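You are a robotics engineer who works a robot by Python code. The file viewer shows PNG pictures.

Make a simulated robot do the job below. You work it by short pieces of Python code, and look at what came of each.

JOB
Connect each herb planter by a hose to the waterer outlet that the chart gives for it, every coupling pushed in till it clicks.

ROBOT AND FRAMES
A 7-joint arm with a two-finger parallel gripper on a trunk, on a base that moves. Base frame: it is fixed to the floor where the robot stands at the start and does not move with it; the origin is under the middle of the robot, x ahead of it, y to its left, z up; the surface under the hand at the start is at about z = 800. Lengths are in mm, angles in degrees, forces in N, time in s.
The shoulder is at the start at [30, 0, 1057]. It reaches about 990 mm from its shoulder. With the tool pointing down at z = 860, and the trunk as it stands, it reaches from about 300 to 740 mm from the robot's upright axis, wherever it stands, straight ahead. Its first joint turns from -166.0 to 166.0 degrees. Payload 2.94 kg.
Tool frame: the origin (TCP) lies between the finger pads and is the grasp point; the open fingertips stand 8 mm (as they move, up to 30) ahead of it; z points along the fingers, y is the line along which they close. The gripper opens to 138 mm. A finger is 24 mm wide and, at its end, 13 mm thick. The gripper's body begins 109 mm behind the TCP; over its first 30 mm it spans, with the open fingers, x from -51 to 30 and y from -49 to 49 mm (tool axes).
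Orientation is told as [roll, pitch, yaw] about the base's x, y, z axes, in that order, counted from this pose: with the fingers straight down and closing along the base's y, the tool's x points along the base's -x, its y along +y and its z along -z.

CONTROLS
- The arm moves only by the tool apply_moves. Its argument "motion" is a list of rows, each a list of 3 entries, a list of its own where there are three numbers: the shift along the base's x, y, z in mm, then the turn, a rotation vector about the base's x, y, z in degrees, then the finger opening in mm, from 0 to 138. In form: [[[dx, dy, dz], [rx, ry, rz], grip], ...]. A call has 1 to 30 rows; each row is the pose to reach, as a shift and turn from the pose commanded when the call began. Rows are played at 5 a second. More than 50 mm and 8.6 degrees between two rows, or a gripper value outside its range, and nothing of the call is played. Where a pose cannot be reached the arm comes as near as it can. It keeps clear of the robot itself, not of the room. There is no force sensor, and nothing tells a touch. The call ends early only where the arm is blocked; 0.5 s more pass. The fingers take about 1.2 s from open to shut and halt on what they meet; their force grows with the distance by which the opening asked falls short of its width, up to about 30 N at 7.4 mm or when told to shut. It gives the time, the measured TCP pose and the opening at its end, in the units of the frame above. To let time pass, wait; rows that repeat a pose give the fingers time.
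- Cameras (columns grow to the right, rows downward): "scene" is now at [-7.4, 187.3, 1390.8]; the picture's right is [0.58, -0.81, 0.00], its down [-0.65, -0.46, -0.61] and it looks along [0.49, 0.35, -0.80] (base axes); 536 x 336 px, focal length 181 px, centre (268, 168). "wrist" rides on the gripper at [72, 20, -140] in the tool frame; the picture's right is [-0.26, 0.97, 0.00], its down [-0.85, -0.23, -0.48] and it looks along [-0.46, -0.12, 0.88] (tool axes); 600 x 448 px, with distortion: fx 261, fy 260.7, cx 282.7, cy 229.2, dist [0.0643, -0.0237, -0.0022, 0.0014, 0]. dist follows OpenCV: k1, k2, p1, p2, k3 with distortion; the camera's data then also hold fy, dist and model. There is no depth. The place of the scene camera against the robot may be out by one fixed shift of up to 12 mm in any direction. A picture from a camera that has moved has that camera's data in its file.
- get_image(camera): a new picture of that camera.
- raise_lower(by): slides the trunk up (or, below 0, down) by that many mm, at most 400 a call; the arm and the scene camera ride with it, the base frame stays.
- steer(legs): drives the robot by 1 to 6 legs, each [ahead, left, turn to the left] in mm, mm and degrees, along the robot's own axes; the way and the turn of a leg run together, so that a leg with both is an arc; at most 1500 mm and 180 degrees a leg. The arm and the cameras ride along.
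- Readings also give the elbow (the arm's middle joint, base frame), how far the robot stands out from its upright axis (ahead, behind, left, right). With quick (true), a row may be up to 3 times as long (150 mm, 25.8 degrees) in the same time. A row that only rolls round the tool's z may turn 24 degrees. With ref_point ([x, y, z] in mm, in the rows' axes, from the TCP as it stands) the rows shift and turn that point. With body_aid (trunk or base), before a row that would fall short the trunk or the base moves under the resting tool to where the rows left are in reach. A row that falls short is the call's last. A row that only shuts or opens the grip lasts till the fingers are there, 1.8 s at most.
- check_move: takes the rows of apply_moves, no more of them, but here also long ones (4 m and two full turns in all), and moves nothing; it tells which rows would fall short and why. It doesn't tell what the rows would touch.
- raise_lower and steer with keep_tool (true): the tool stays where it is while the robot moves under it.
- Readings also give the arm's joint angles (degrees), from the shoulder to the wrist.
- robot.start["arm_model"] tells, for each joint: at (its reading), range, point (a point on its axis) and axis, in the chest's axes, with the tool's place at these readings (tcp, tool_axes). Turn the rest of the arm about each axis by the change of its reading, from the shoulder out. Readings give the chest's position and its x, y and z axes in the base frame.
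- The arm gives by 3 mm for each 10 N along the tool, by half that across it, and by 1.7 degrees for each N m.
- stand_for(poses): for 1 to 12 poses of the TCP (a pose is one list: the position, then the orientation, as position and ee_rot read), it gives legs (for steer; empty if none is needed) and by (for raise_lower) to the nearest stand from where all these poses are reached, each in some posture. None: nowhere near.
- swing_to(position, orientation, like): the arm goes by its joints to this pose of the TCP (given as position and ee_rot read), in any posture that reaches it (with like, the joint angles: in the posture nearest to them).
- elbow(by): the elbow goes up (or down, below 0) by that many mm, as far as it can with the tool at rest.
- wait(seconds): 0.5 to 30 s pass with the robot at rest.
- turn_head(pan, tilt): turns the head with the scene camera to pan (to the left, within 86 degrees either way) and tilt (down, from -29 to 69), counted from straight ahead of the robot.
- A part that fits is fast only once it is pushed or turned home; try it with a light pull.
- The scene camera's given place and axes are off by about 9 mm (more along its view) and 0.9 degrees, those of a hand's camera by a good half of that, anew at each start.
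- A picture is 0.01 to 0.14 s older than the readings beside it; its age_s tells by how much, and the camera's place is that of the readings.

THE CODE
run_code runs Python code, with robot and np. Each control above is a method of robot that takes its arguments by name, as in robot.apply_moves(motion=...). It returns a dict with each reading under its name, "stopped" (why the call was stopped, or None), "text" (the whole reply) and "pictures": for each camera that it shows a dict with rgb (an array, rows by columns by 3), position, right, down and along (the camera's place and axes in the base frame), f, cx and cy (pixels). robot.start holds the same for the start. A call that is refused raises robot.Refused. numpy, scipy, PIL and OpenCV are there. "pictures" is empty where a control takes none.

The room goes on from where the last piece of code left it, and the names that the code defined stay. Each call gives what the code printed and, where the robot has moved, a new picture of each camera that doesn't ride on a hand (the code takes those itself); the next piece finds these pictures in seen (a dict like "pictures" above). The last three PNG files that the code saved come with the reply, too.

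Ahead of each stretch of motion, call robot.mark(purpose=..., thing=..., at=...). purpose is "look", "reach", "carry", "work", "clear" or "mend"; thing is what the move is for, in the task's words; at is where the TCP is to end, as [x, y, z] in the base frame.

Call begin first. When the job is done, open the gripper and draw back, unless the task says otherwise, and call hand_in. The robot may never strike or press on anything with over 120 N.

Request:
begin()

```text
The code runs in /workdir/runs/start0.
time_s: 0.0
position: [336.4, 246.7, 1312.5]
ee_rot: [-0.1, 0.1, 0.0]
opening: 138.0
joint angles: [-42.4, 8.8, -4.5, 56.6, 0.8, 114.7, 38.3]
elbow: [97.1, 57.3, 1407.8]
trunk travel left (down, up): [-277.0, 176.0]
robot x, y, heading: [-1.5, 1.9, -0.0]
stands out: [386.0, 283.0, 339.0, 283.0]
chest position: [-0.3, 0.6, 1056.8]
chest axes: [[1.0, 0.0, 0.0], [0.0, 1.0, 0.0], [0.0, 0.0, 1.0]]
head pan, tilt: [35.8, 52.7]
at 0 s; pictures: scene
```

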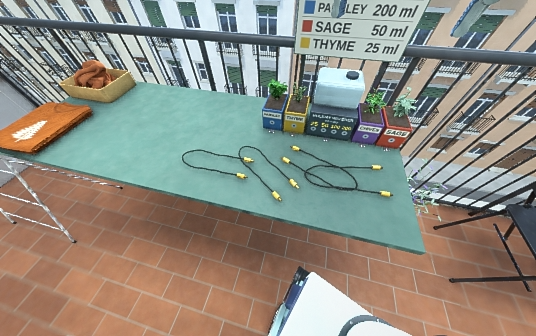

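```python
from PIL import Image
import cv2, os
print(robot.start.keys())
print(robot.start['arm_model'])
s=robot.get_image(camera='scene'); w=robot.get_image(camera='wrist')
print(s.keys()); print(s['text']); print(w['text'])
S=s['pictures']['scene']; W=w['pictures']['wrist']
for k,v in S.items():
    if k!='rgb': print(k,v)
for k,v in W.items():
    if k!='rgb': print(k,v)
Image.fromarray(S['rgb']).resize((1608,1008),Image.LANCZOS).save('s.png')
Image.fromarray(W['rgb']).resize((1200,896),Image.LANCZOS).save('w.png')
```

```text
dict_keys(['stopped', 'text', 'time_s', 'position', 'ee_rot', 'opening', 'joint angles', 'elbow', 'trunk travel left (down, up)', 'robot x, y, heading', 'stands out', 'chest position', 'chest axes', 'head pan, tilt', 'pictures', 'arm_model'])
{'at': [-42.4, 8.76, -4.51, 56.57, 0.75, 114.69, 38.25], 'range': [[-164.0, 164.0], [-84.0, 118.0], [-147.0, 147.0], [2.0, 147.0], [-164.0, 164.0], [-115.0, 115.0], [-172.0, 172.0]], 'point': [[30.0, 0.0, -140.0], [30.0, 0.0, 0.0], [42.2, 11.1, 106.7], [97.2, 57.7, 350.6], [165.6, 112.2, 428.5], [335.4, 246.1, 527.9], [335.4, 246.1, 457.9]], 'axis': [[0.0, 0.0, -1.0], [-0.6743, 0.7384, 0.0], [0.1125, 0.1027, 0.9883], [-0.6148, 0.7886, -0.012], [0.7134, 0.5625, 0.4178], [-0.6191, 0.7853, -0.0001], [0.0001, 0.0, -1.0]], 'slides': [False, False, False, False, False, False, False], 'tcp': [335.4, 246.1, 255.9], 'tool_axes': [[-1.0, 0.0, -0.0001], [0.0, 1.0, 0.0], [0.0001, 0.0, -1.0]]}
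dict_keys(['stopped', 'text', 'taken', 'pictures'])
taken
taken
position [  -7.4  187.3 1390.8]
right [ 0.5843 -0.8115  0.    ]
down [-0.6456 -0.4649 -0.6059]
along [ 0.4917  0.354  -0.7956]
f 180.6
cx 268.0
cy 168.0
age_s 0.037
position [ 262.5  265.9 1452.6]
right [2.625e-01 9.650e-01 9.000e-04]
down [ 0.8489 -0.2313  0.4752]
along [ 0.4587 -0.124  -0.88  ]
f 261.0
cx 282.7
cy 229.2
fy 260.7
dist [ 0.0643 -0.0237 -0.0022  0.0014  0.    ]
model radial
age_s 0.025
at 0 s; pictures: s.png, w.png
```

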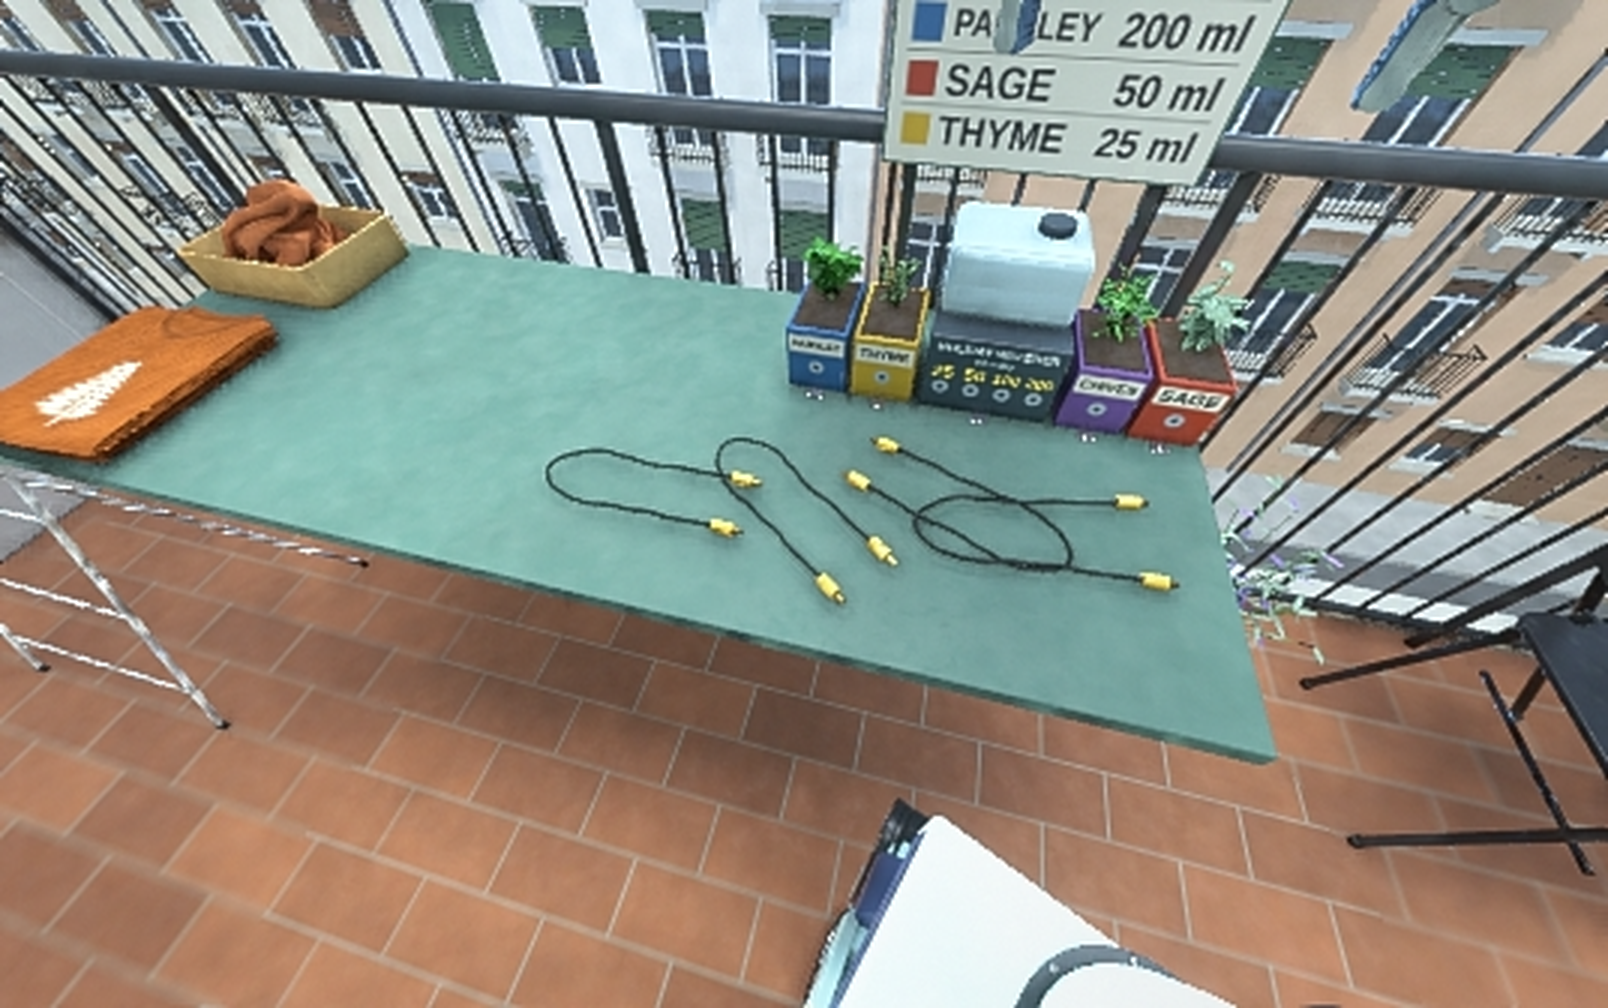

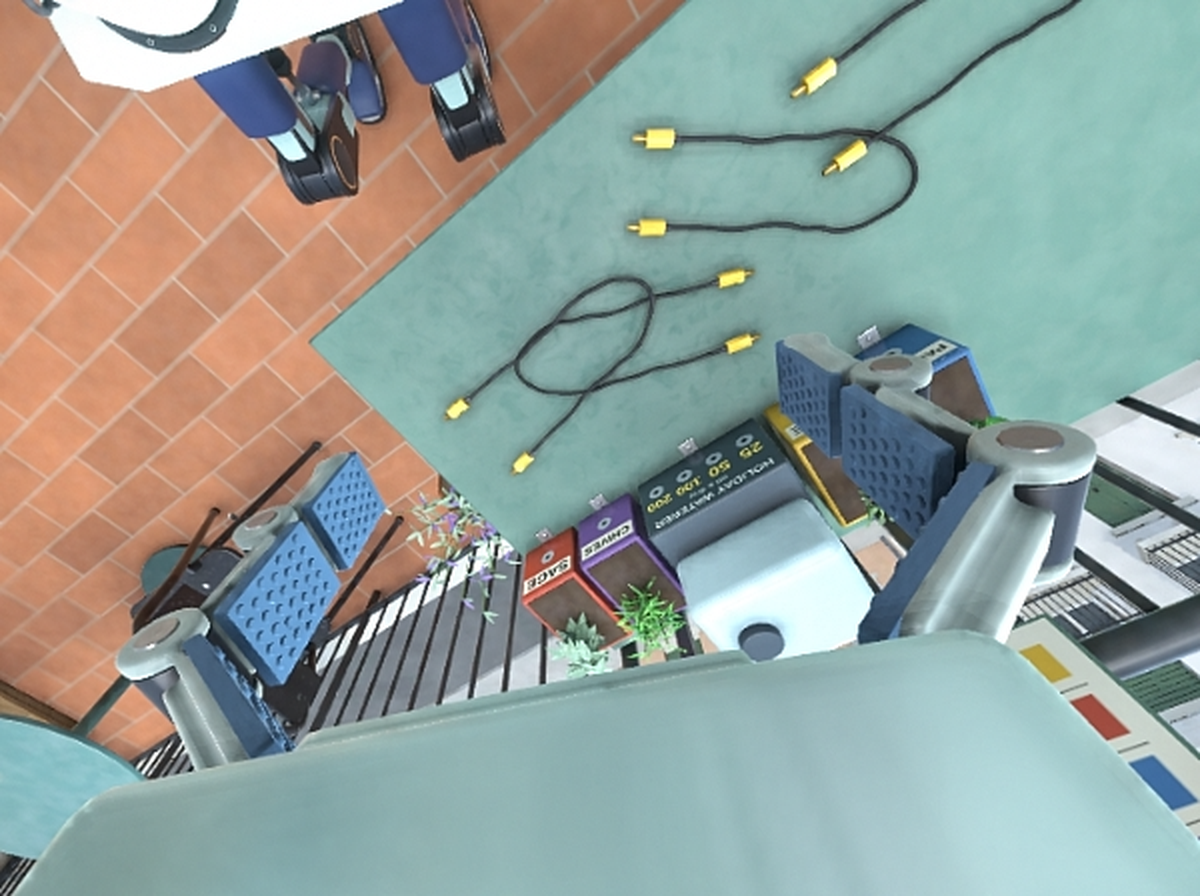

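```python
def ray(P,u,v):
    if 'dist' in P and P['dist'] is not None:
        K=np.array([[P['f'],0,P['cx']],[0,P.get('fy',P['f']),P['cy']],[0,0,1]])
        x,y=cv2.undistortPointsIter(np.array([[[u,v]]],float),K,np.array(P['dist'],float),None,None,(3,100,1e-9))[0,0]
    else:
        x=(u-P['cx'])/P['f']; y=(v-P['cy'])/P['f']
    d=np.array(P['right'])*x+np.array(P['down'])*y+np.array(P['along'])
    return np.array(P['position'],float), d/np.linalg.norm(d)
def onz(P,u,v,z):
    o,d=ray(P,u,v); return o+d*(z-o[2])/d[2]
def proj(P,X):
    X=np.atleast_2d(np.array(X,float))-np.array(P['position'])
    c=np.stack([X@np.array(P['right']),X@np.array(P['down']),X@np.array(P['along'])],1)
    if 'dist' in P and P['dist'] is not None:
        K=np.array([[P['f'],0,P['cx']],[0,P.get('fy',P['f']),P['cy']],[0,0,1]])
        return cv2.projectPoints(c,np.zeros(3),np.zeros(3),K,np.array(P['dist'],float))[0][:,0]
    return c[:,:2]/c[:,2:]*P['f']+[P['cx'],P['cy']]
def tri(obs):
    A=np.zeros((3,3));b=np.zeros(3);R=[]
    for P,u,v in obs:
        o,d=ray(P,u,v);M=np.eye(3)-np.outer(d,d);A+=M;b+=M@o;R.append((o,M))
    X=np.linalg.solve(A,b)
    return X,[round(float(np.linalg.norm(M@(X-o))),2) for o,M in R]
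def crop(P,box,k,name,grid=0):
    im=Image.fromarray(P['rgb']).crop(box); im=im.resize((im.width*k,im.height*k),Image.BICUBIC)
    im.save(name); return im
np.set_printoptions(precision=1,suppress=True)
S0,W0=S,W
robot.mark(purpose='look',thing='chart',at=[336,247,1312])
r=robot.turn_head(pan=20,tilt=20)
print(r['text'])
S1=r['pictures']['scene']
Image.fromarray(S1['rgb']).resize((1608,1008),Image.LANCZOS).save('s.png')
```

```text
time_s: 1.4
position: [336.4, 246.7, 1312.5]
ee_rot: [-0.1, 0.1, 0.0]
opening: 138.0
joint angles: [-42.4, 8.8, -4.5, 56.6, 0.8, 114.7, 38.3]
elbow: [97.1, 57.3, 1407.8]
trunk travel left (down, up): [-277.0, 176.0]
robot x, y, heading: [-1.5, 1.9, -0.0]
stands out: [386.0, 283.0, 339.0, 283.0]
chest position: [-0.3, 0.6, 1056.7]
chest axes: [[1.0, 0.0, 0.0], [0.0, 1.0, 0.0], [0.0, 0.0, 1.0]]
head pan, tilt: [20.0, 20.0]
Traceback (most recent call last):
  File "code2", line 33, in <module>
    S1=r['pictures']['scene']
       ~~~~~~~~~~~~~^^^^^^^^^
KeyError: 'scene'
at 1 s; pictures: scene
```

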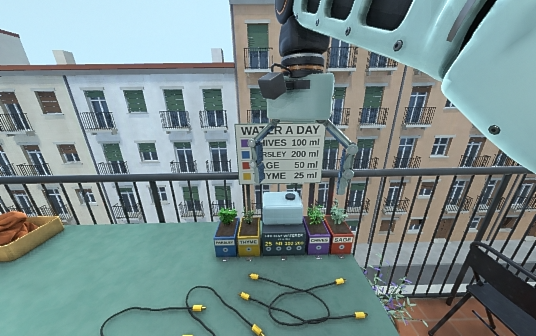

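```python
S1=robot.get_image(camera='scene')['pictures']['scene']
crop(S1,(200,110,380,270),7,'a.png')
crop(W0,(200,110,400,280),7,'b.png')
crop(W0,(300,0,560,130),6,'c.png')
# table corner etc
print(onz(S0,1275/3,757/3,800),onz(W0,311/2,342/2,800))
print(tri([(S0,1275/3,757/3),(W0,311/2,342/2)]))
pl={'A1':((724,527),(820,75)),'A2':((743,478),(850,156)),'B1':((828,587),(659,138)),'B2':((880,549),(651,228)),
'C1':((857,480),(733,279)),'D1':((887,445),(740,344)),'E1':((1157,581),(457,408)),'E2':((1130,501),(522,462))}
for k,(a,b) in pl.items():
    print(k,tri([(S0,a[0]/3-.33,a[1]/3-.33),(W0,b[0]/2-.25,b[1]/2-.25)]))
so={'par':((816,367),None),'25':((939,387),(744,440)),'50':((970,391),(713,459)),'100':((1002,396),(684,476)),'200':((1033,400),(656,492)),'chi':((1096,409),(603,523)),'sage':((1173,420),(547,556))}
for k,(a,b) in so.items():
    if b: print(k,tri([(S0,a[0]/3-.33,a[1]/3-.33),(W0,b[0]/2-.25,b[1]/2-.25)]))
```

```text
[ 375.  -124.1  800. ] [359.7 -89.8 800. ]
(array([358.7, -97.8, 817.2]), [15.26, 15.26])
A1 (array([254.8, 513.4, 820.1]), [7.77, 7.77])
A2 (array([330.1, 541.1, 824.8]), [5.63, 5.63])
B1 (array([261.9, 357. , 816.9]), [8.53, 8.53])
B2 (array([340.3, 333.2, 823.5]), [9.04, 9.04])
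C1 (array([416.6, 414. , 825.9]), [7.61, 7.61])
D1 (array([491.8, 412.4, 831.5]), [7.98, 7.98])
E1 (array([479.5,  50.7, 835.7]), [13.32, 13.32])
E2 (array([571.7, 110.3, 845. ]), [12.31, 12.31])
25 (array([599.1, 394.4, 871.7]), [8.05, 8.05])
50 (array([615.2, 354.1, 873. ]), [8.34, 8.34])
100 (array([630.1, 313.8, 873.9]), [9.83, 9.83])
200 (array([642.5, 274.7, 877.5]), [10.08, 10.08])
chi (array([671.1, 197.4, 879.9]), [10.11, 10.11])
sage (array([703.7, 108.7, 882.9]), [11.56, 11.56])
at 1 s; pictures: a.png, b.png, c.png
```

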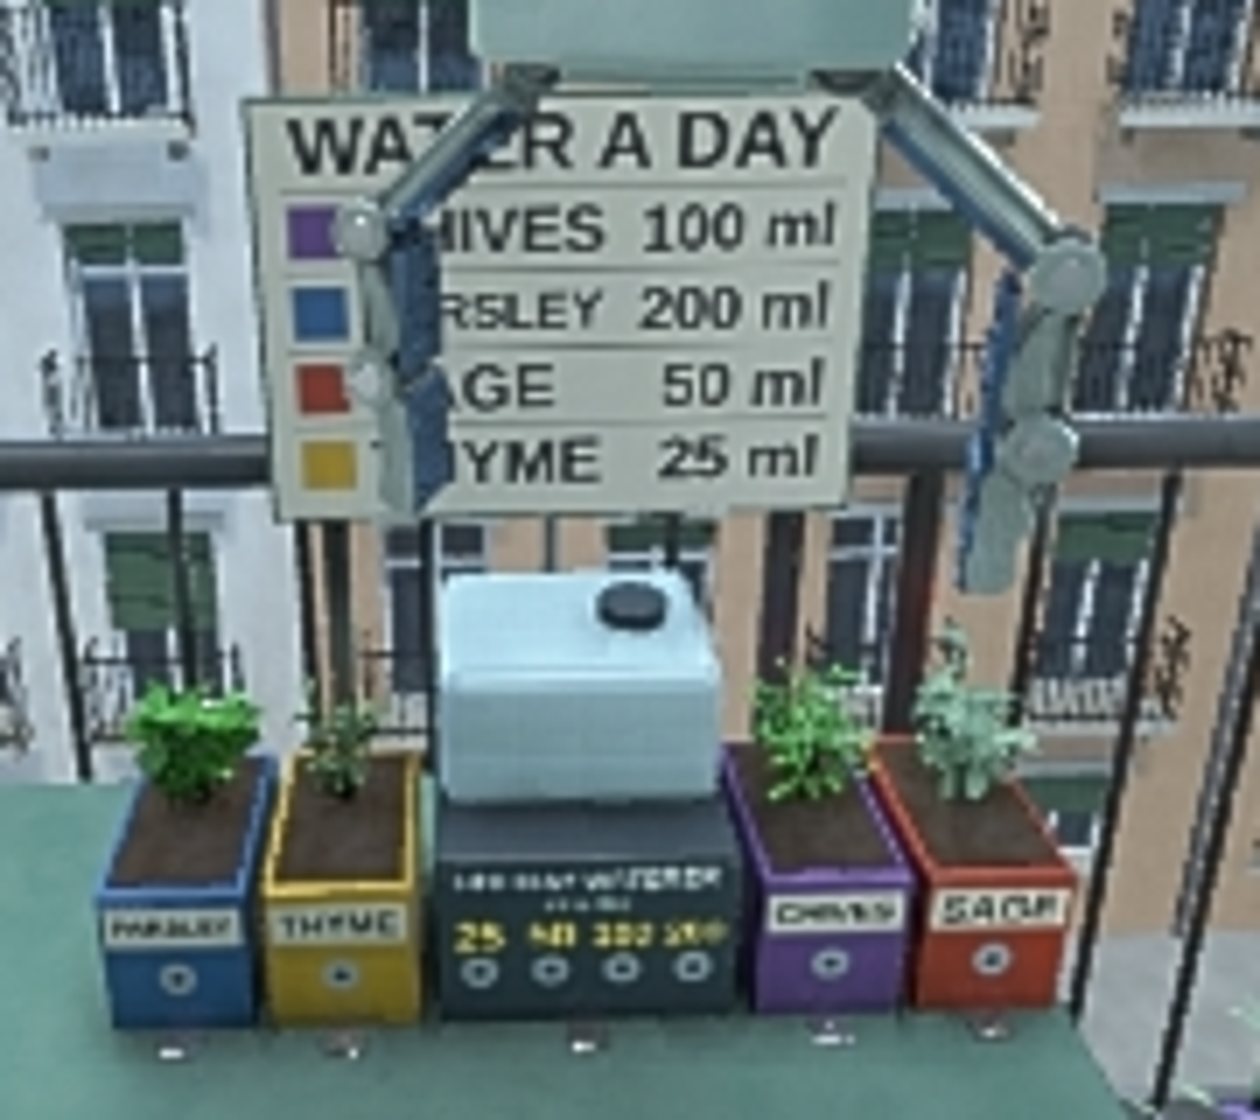

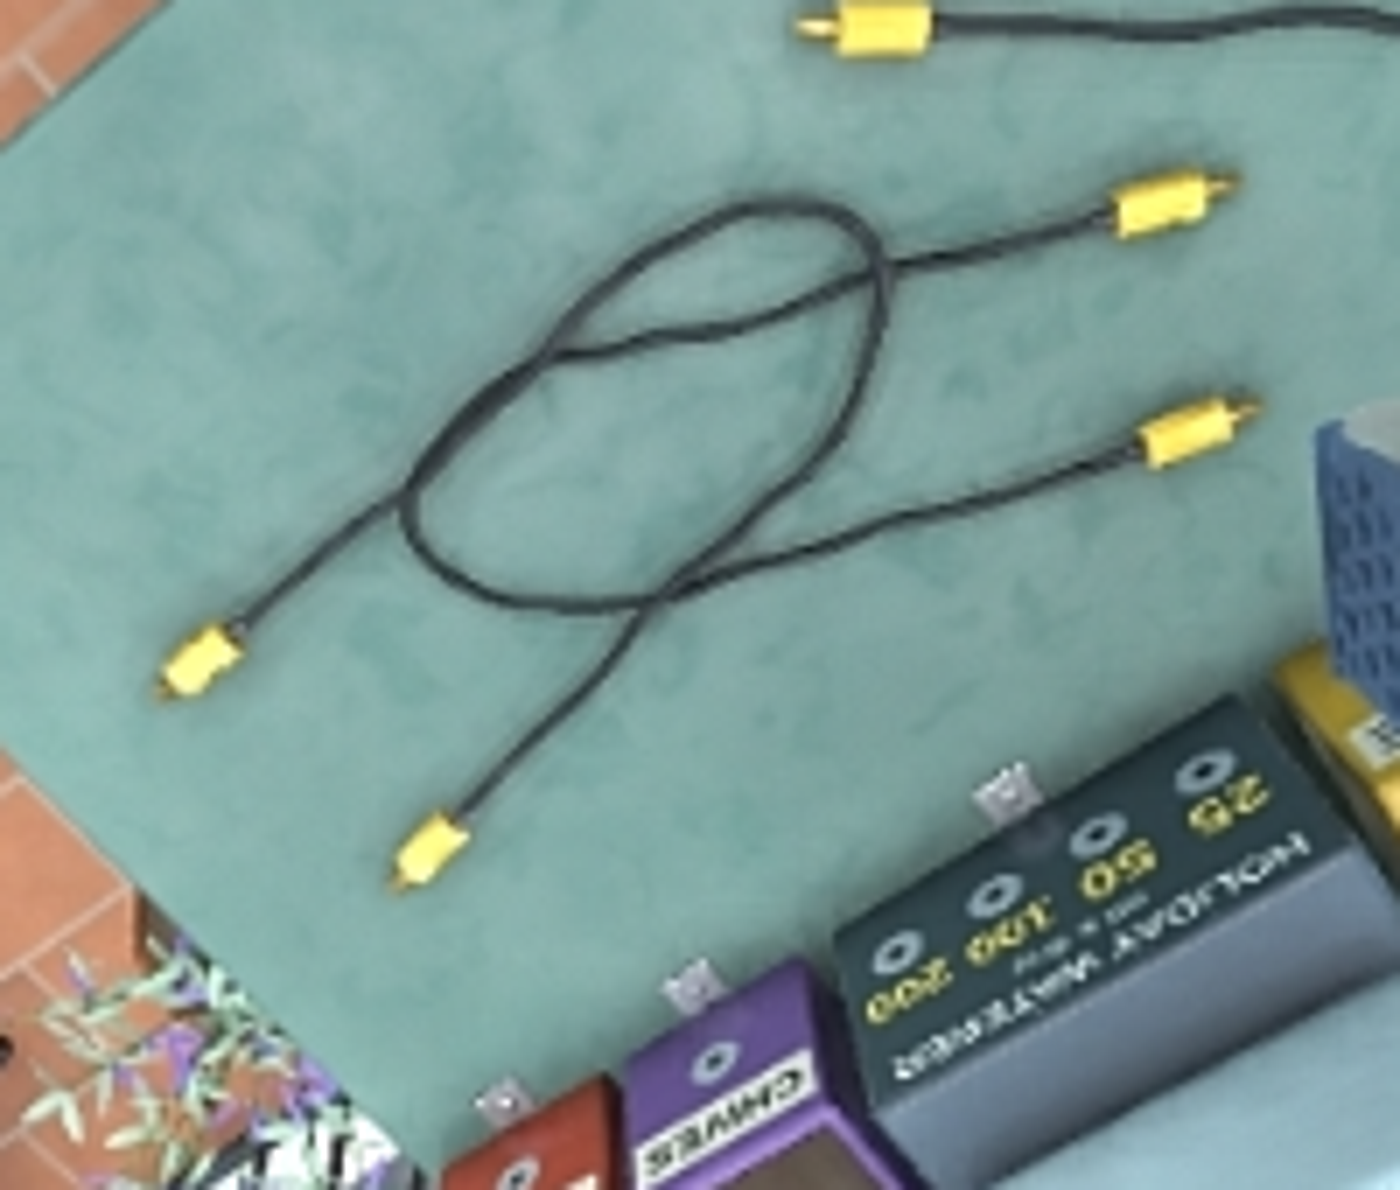

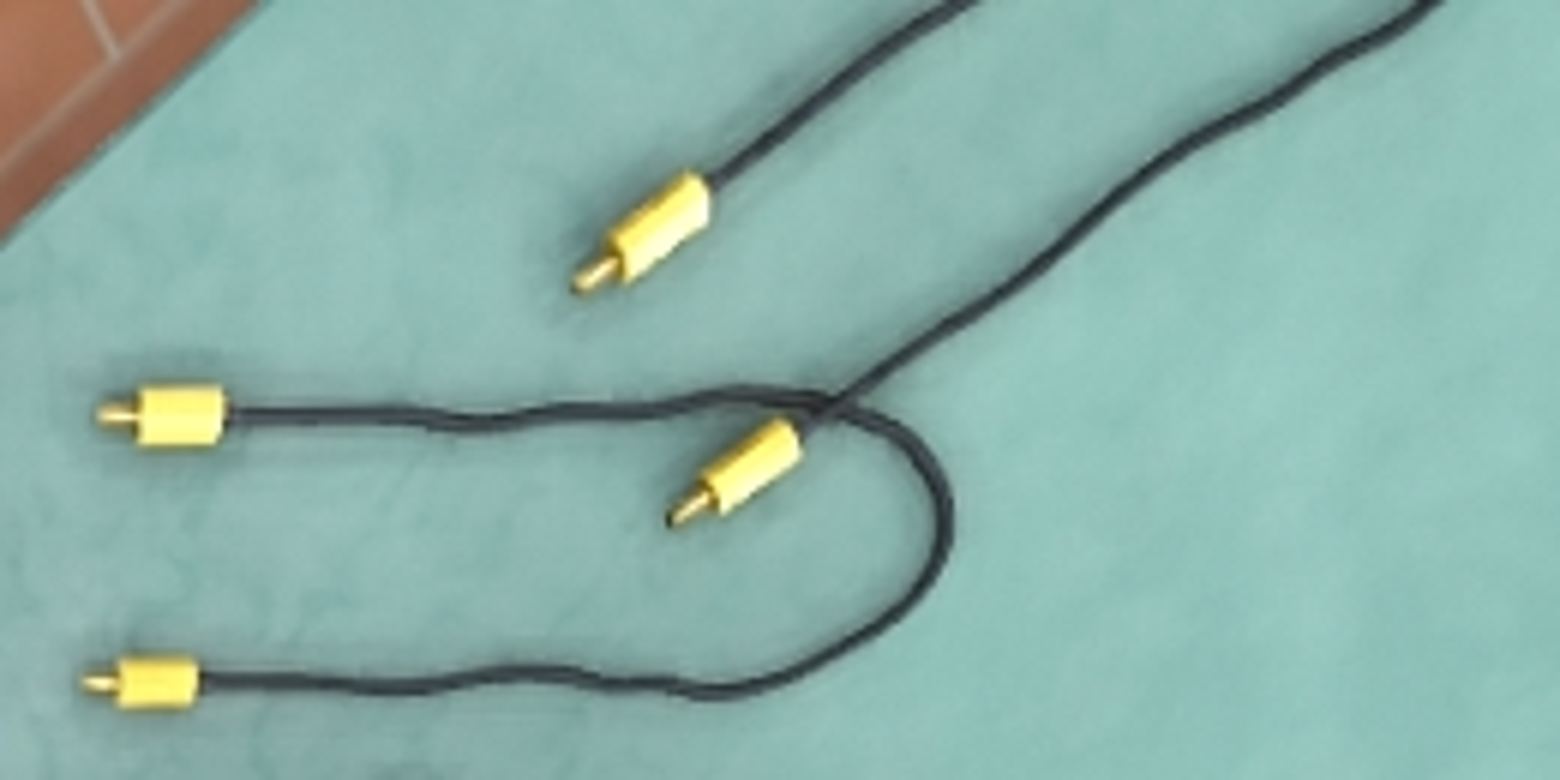

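```python
from scipy.spatial.transform import Rotation as Rot
def topview(P,z,xr=(100,800),yr=(-200,900),s=1.3,name=None):
    xs=np.arange(xr[1],xr[0],-1/s); ys=np.arange(yr[1],yr[0],-1/s)
    X,Y=np.meshgrid(xs,ys,indexing='ij')
    pts=np.stack([X.ravel(),Y.ravel(),np.full(X.size,z)],1)
    c=pts-np.array(P['position']); c=np.stack([c@np.array(P['right']),c@np.array(P['down']),c@np.array(P['along'])],1)
    x=c[:,0]/c[:,2];y=c[:,1]/c[:,2]; bad=(c[:,2]<=0)
    if P.get('dist') is not None:
        k1,k2,p1,p2,k3=P['dist'];r2=x*x+y*y;f=1+k1*r2+k2*r2*r2; bad|=r2>2.6
        x,y=x*f+2*p1*x*y+p2*(r2+2*x*x),y*f+p1*(r2+2*y*y)+2*p2*x*y
    u=x*P['f']+P['cx'];v=y*P.get('fy',P['f'])+P['cy'];u[bad]=-10
    im=cv2.remap(P['rgb'],u.reshape(X.shape).astype('f4'),v.reshape(X.shape).astype('f4'),cv2.INTER_CUBIC)
    for x in range(int(np.ceil(xr[0]/100))*100,int(xr[1])+1,100):
        for y in range(int(np.ceil(yr[0]/100))*100,int(yr[1])+1,100):
            p=(int((yr[1]-y)*s),int((xr[1]-x)*s)); cv2.drawMarker(im,p,(255,0,0),0,8); cv2.putText(im,f'{x},{y}',(p[0]+3,p[1]-3),0,0.35,(160,0,0))
    if name: Image.fromarray(im).save(name)
    return im
topview(W0,806,name='a.png'); topview(S0,806,name='b.png')
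f=lambda u,v:onz(W0,300+u/6-.5,v/6-.5,809)
g=lambda u,v:onz(W0,200+u/7-.5,110+v/7-.5,809)
for k,(fn,a,b) in {'A1':(f,(702,193),(572,292)),'A2':(f,(793,437),(668,523)),'B1':(f,(224,415),(97,415)),'B2':(f,(198,682),(82,684)),
 'C1':(g,(1117,215),(1238,182)),'C2':(g,(1143,450),(1262,405)),'E1':(g,(230,640),(158,695)),'E2':(g,(455,825),(392,887))}.items():
    p,q=fn(*a),fn(*b);d=q-p;print(k,p,q,np.linalg.norm(d).round(1),np.degrees(np.arctan2(d[1],d[0])).round(1))
```

```text
A1 [247.1 538.5 809. ] [261.9 497.3 809. ] 43.7 -70.2
A2 [324.4 567.4 809. ] [338.7 526.3 809. ] 43.6 -70.7
B1 [263.9 381.6 809. ] [252.  339.6 809. ] 43.6 -105.7
B2 [343.2 359.5 809. ] [332.2 317.9 809. ] 43.0 -104.8
C1 [416.7 409.5 809. ] [417.2 448.9 809. ] 39.3 89.3
C2 [499.  408.8 809. ] [494.2 450.4 809. ] 41.8 96.7
E1 [481.2  69.2 809. ] [495.3  34.7 809. ] 37.3 -67.7
E2 [579.  127.7 809. ] [599.6  94.6 809. ] 39.0 -58.1
at 1 s; pictures: a.png, b.png
```

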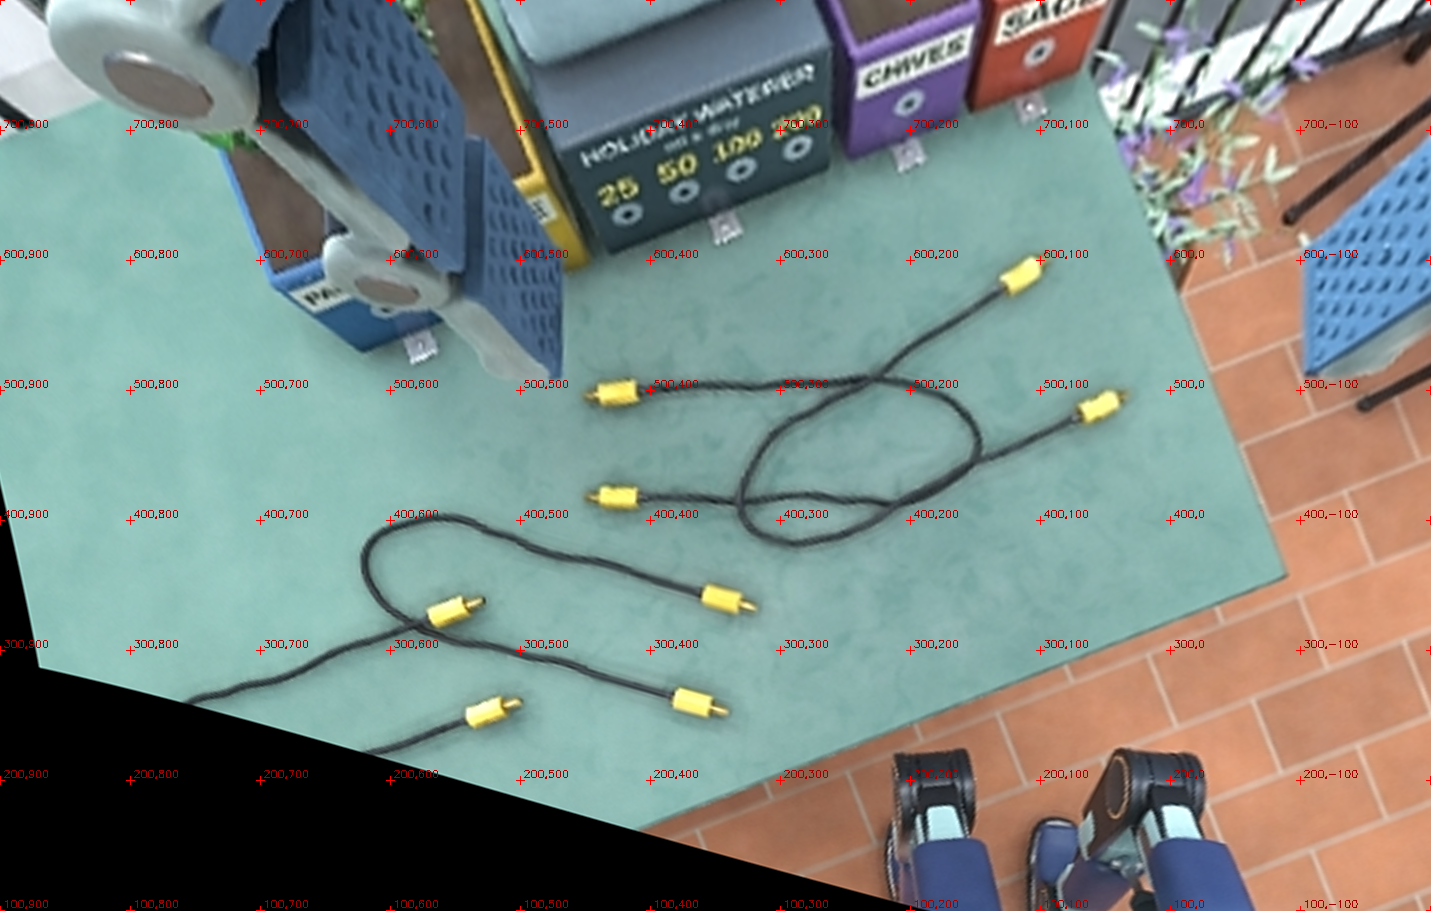

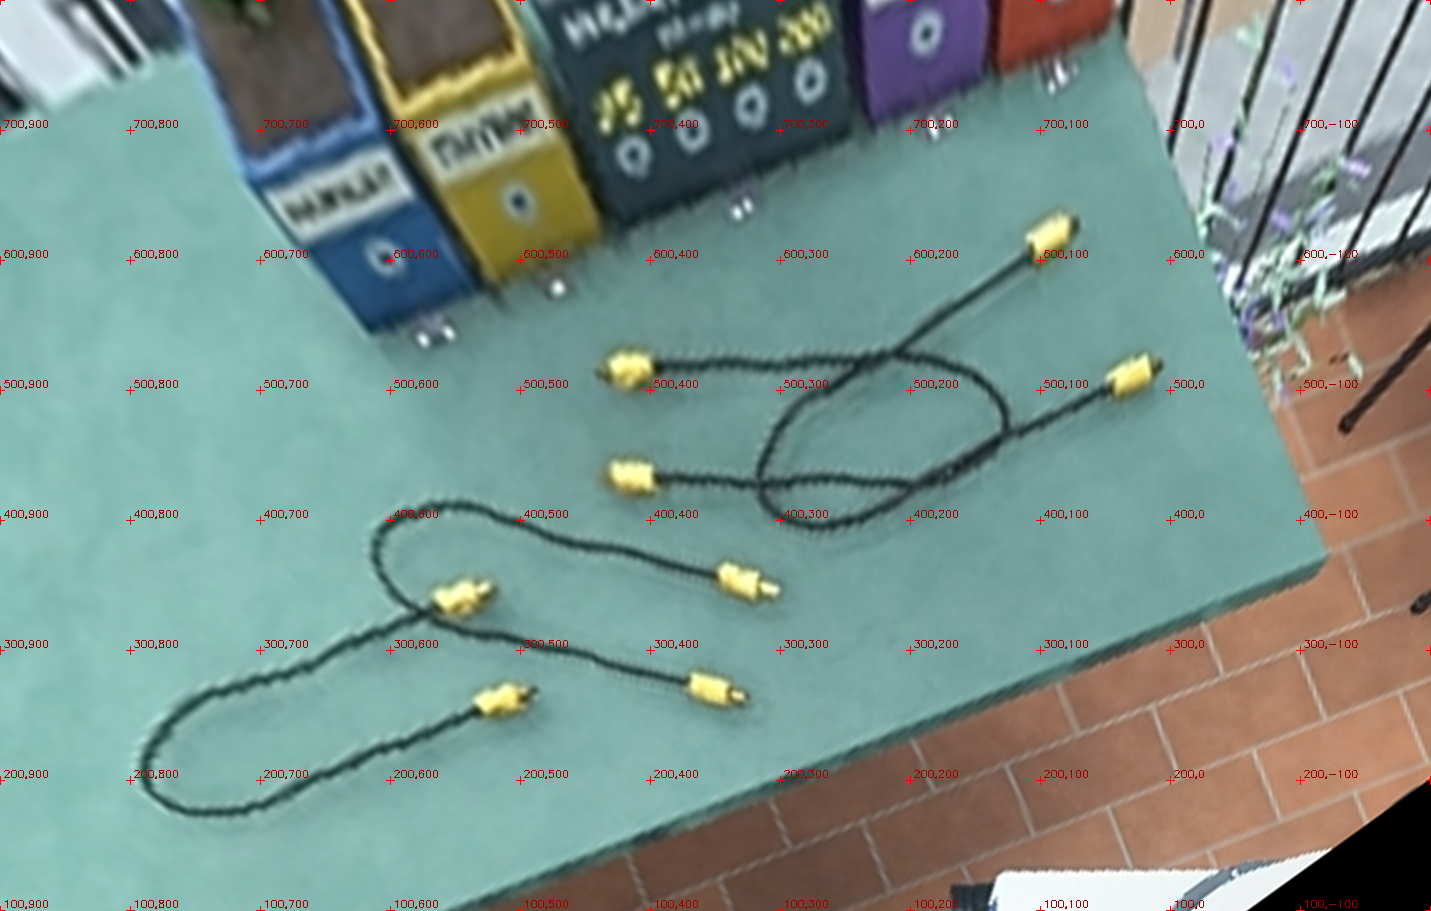

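```python
from scipy.spatial.transform import Slerp
R0=np.diag([-1.,1,-1])
def Rm(yaw,tilt=0,roll=0): return Rot.from_euler('xyz',[roll,-tilt,yaw],degrees=True).as_matrix()@R0
def Rread(r): return Rot.from_euler('xyz',r['ee_rot'],degrees=True).as_matrix()@R0
cmd={'p':np.array(robot.start['position'],float),'e':np.array([0.,0,0]),'g':138.}
last=dict(robot.start)
def plan(wps,step=40,astep=7.5,smooth=True):
    # wps: list of (p,(yaw,tilt,roll),grip); evenly paced, corners rounded
    Q=[np.r_[cmd['p'],cmd['e'],cmd['g']]]
    for p,e,g in wps:
        e=list(e)+[0]*(3-len(e)); Q.append(np.r_[p,e,g])
    Q=np.array(Q,float)
    c=[max(np.linalg.norm(b[:3]-a[:3])/step,np.linalg.norm(b[3:6]-a[3:6])/astep,1e-3) for a,b in zip(Q,Q[1:])]
    s=np.r_[0,np.cumsum(c)]; n=max(1,int(np.ceil(s[-1]-1e-6)))
    t=np.linspace(0,s[-1],n+1)[1:]
    return np.stack([np.interp(t,s,Q[:,i]) for i in range(7)],1)
def rows_of(Qs):
    Rc=Rm(*cmd['e'])
    return [[(q[:3]-cmd['p']).round(3).tolist(),Rot.from_matrix(Rm(*q[3:6])@Rc.T).as_rotvec(degrees=True).round(4).tolist(),float(round(q[6],2))] for q in Qs]
def play(Qs,show=True):
    global last
    Qs=list(Qs)
    while Qs:
        part,Qs=Qs[:30],Qs[30:]
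        r=robot.apply_moves(motion=rows_of(part)); q=part[-1]
        cmd.update(p=np.array(q[:3]),e=np.array(q[3:6]),g=float(q[6])); last=r
        if r['stopped']: print('STOPPED',r['text']); return r
    if show: print('t',r['time_s'],'pos',r['position'],'err',np.array(r['position'])-cmd['p'],'rot',r['ee_rot'],'open',r['opening'],'J',r['joint angles'],'chest',r['chest position'])
    return r
def go(wps,**k): return play(plan(wps,**k))
def chk(wps):
    Qs=plan(wps,step=150,astep=25); print(robot.check_move(motion=rows_of(Qs[:30]))['text'])
pics={}
def snap(name,k=2):
    P=robot.get_image(camera='wrist')['pictures']['wrist']; P['tcp']=np.array(last['position']); P['R']=Rread(last); P['open']=last['opening'];P['cmd']=dict(cmd)
    pics[name]=P
    if k: Image.fromarray(P['rgb']).resize((600*k,448*k),Image.BICUBIC).save(name+'.png')
    return P
pics['w0']=W0; W0['tcp']=np.array(robot.start['position']);W0['R']=Rread(robot.start)
wp=[((460,300,1020),(20,12),40)]
chk(wp)
robot.mark(purpose='reach',thing='hose coupling',at=[460,300,1020])
go(wp)
robot.turn_head(pan=30,tilt=45)
snap('w1');
```

```text
every row is in reach
t 3.6 pos [458.9, 300.1, 1021.2] err [-1.1  0.1  1.2] rot [-0.1, -12.0, 20.0] open 39.5 J [-38.6, 16.4, -2.2, 96.8, -3.5, 55.3, 18.4] chest [-0.4, 0.5, 1056.8]
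at 5 s; pictures: scene, w1.png
```

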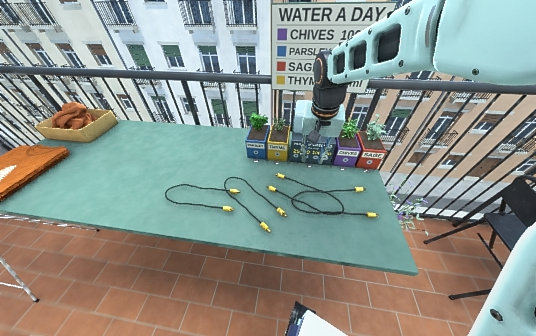

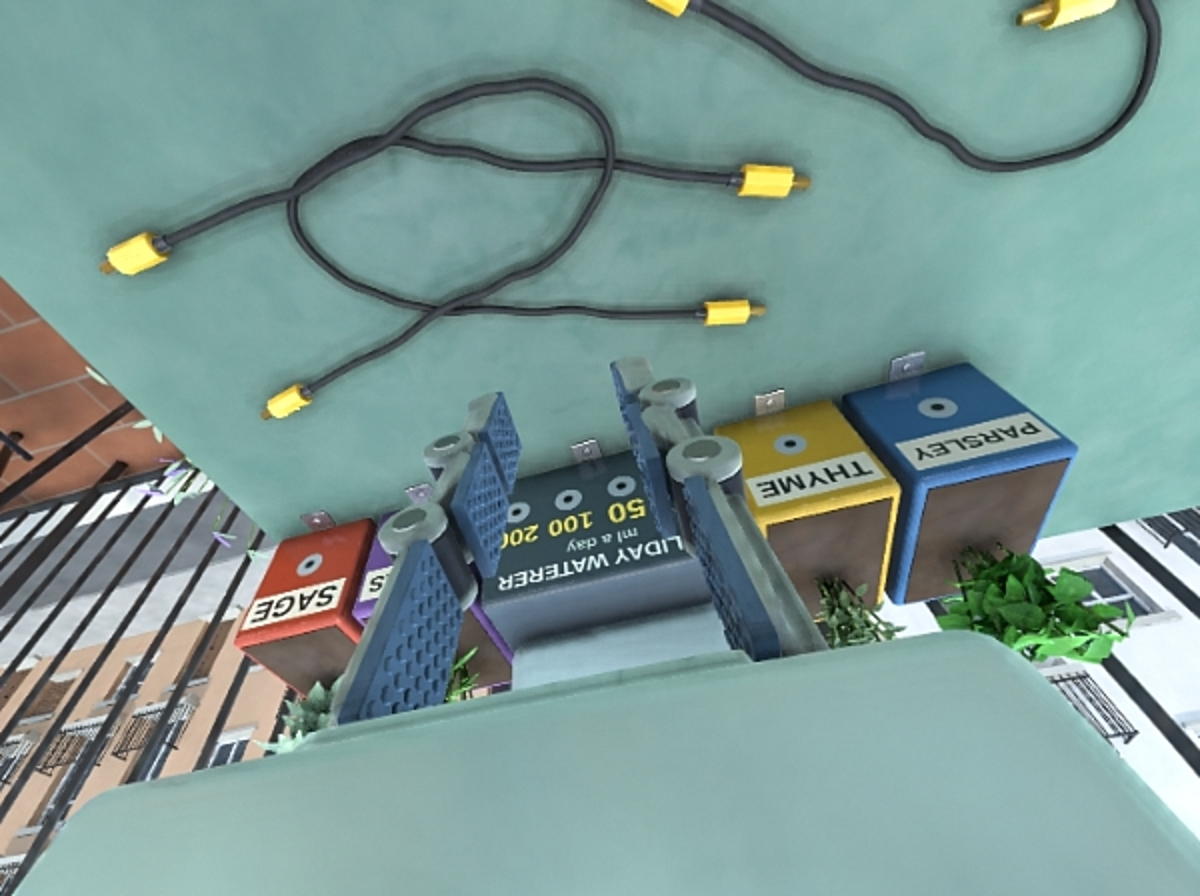

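```python
W1=pics['w1']
crop(W1,(40,20,320,220),5,'a.png')
crop(W1,(200,150,400,300),7,'b.png')
crop(W1,(330,60,550,260),6,'c.png')
print(np.array(W1['position']),W1['R'].T@(np.array(W1['position'])-W1['tcp']))
with np.printoptions(precision=4):
    for P in (W0,W1): print(P['R'].T@np.array([P['right'],P['down'],P['along']]).T, P['R'].T@(np.array(P['position'])-P['tcp']))
```

```text
[ 357.7  285.5 1141.3] [  72.9   20.7 -138.3]
[[-0.2625 -0.8481 -0.4602]
 [ 0.965  -0.2321 -0.1225]
 [-0.003  -0.4763  0.8794]] [  74.1444   18.9557 -140.0041]
[[-0.2639 -0.8476 -0.4603]
 [ 0.9646 -0.2316 -0.126 ]
 [ 0.0001 -0.4773  0.8787]] [  72.933    20.6515 -138.3217]
at 5 s; pictures: a.png, b.png, c.png
```

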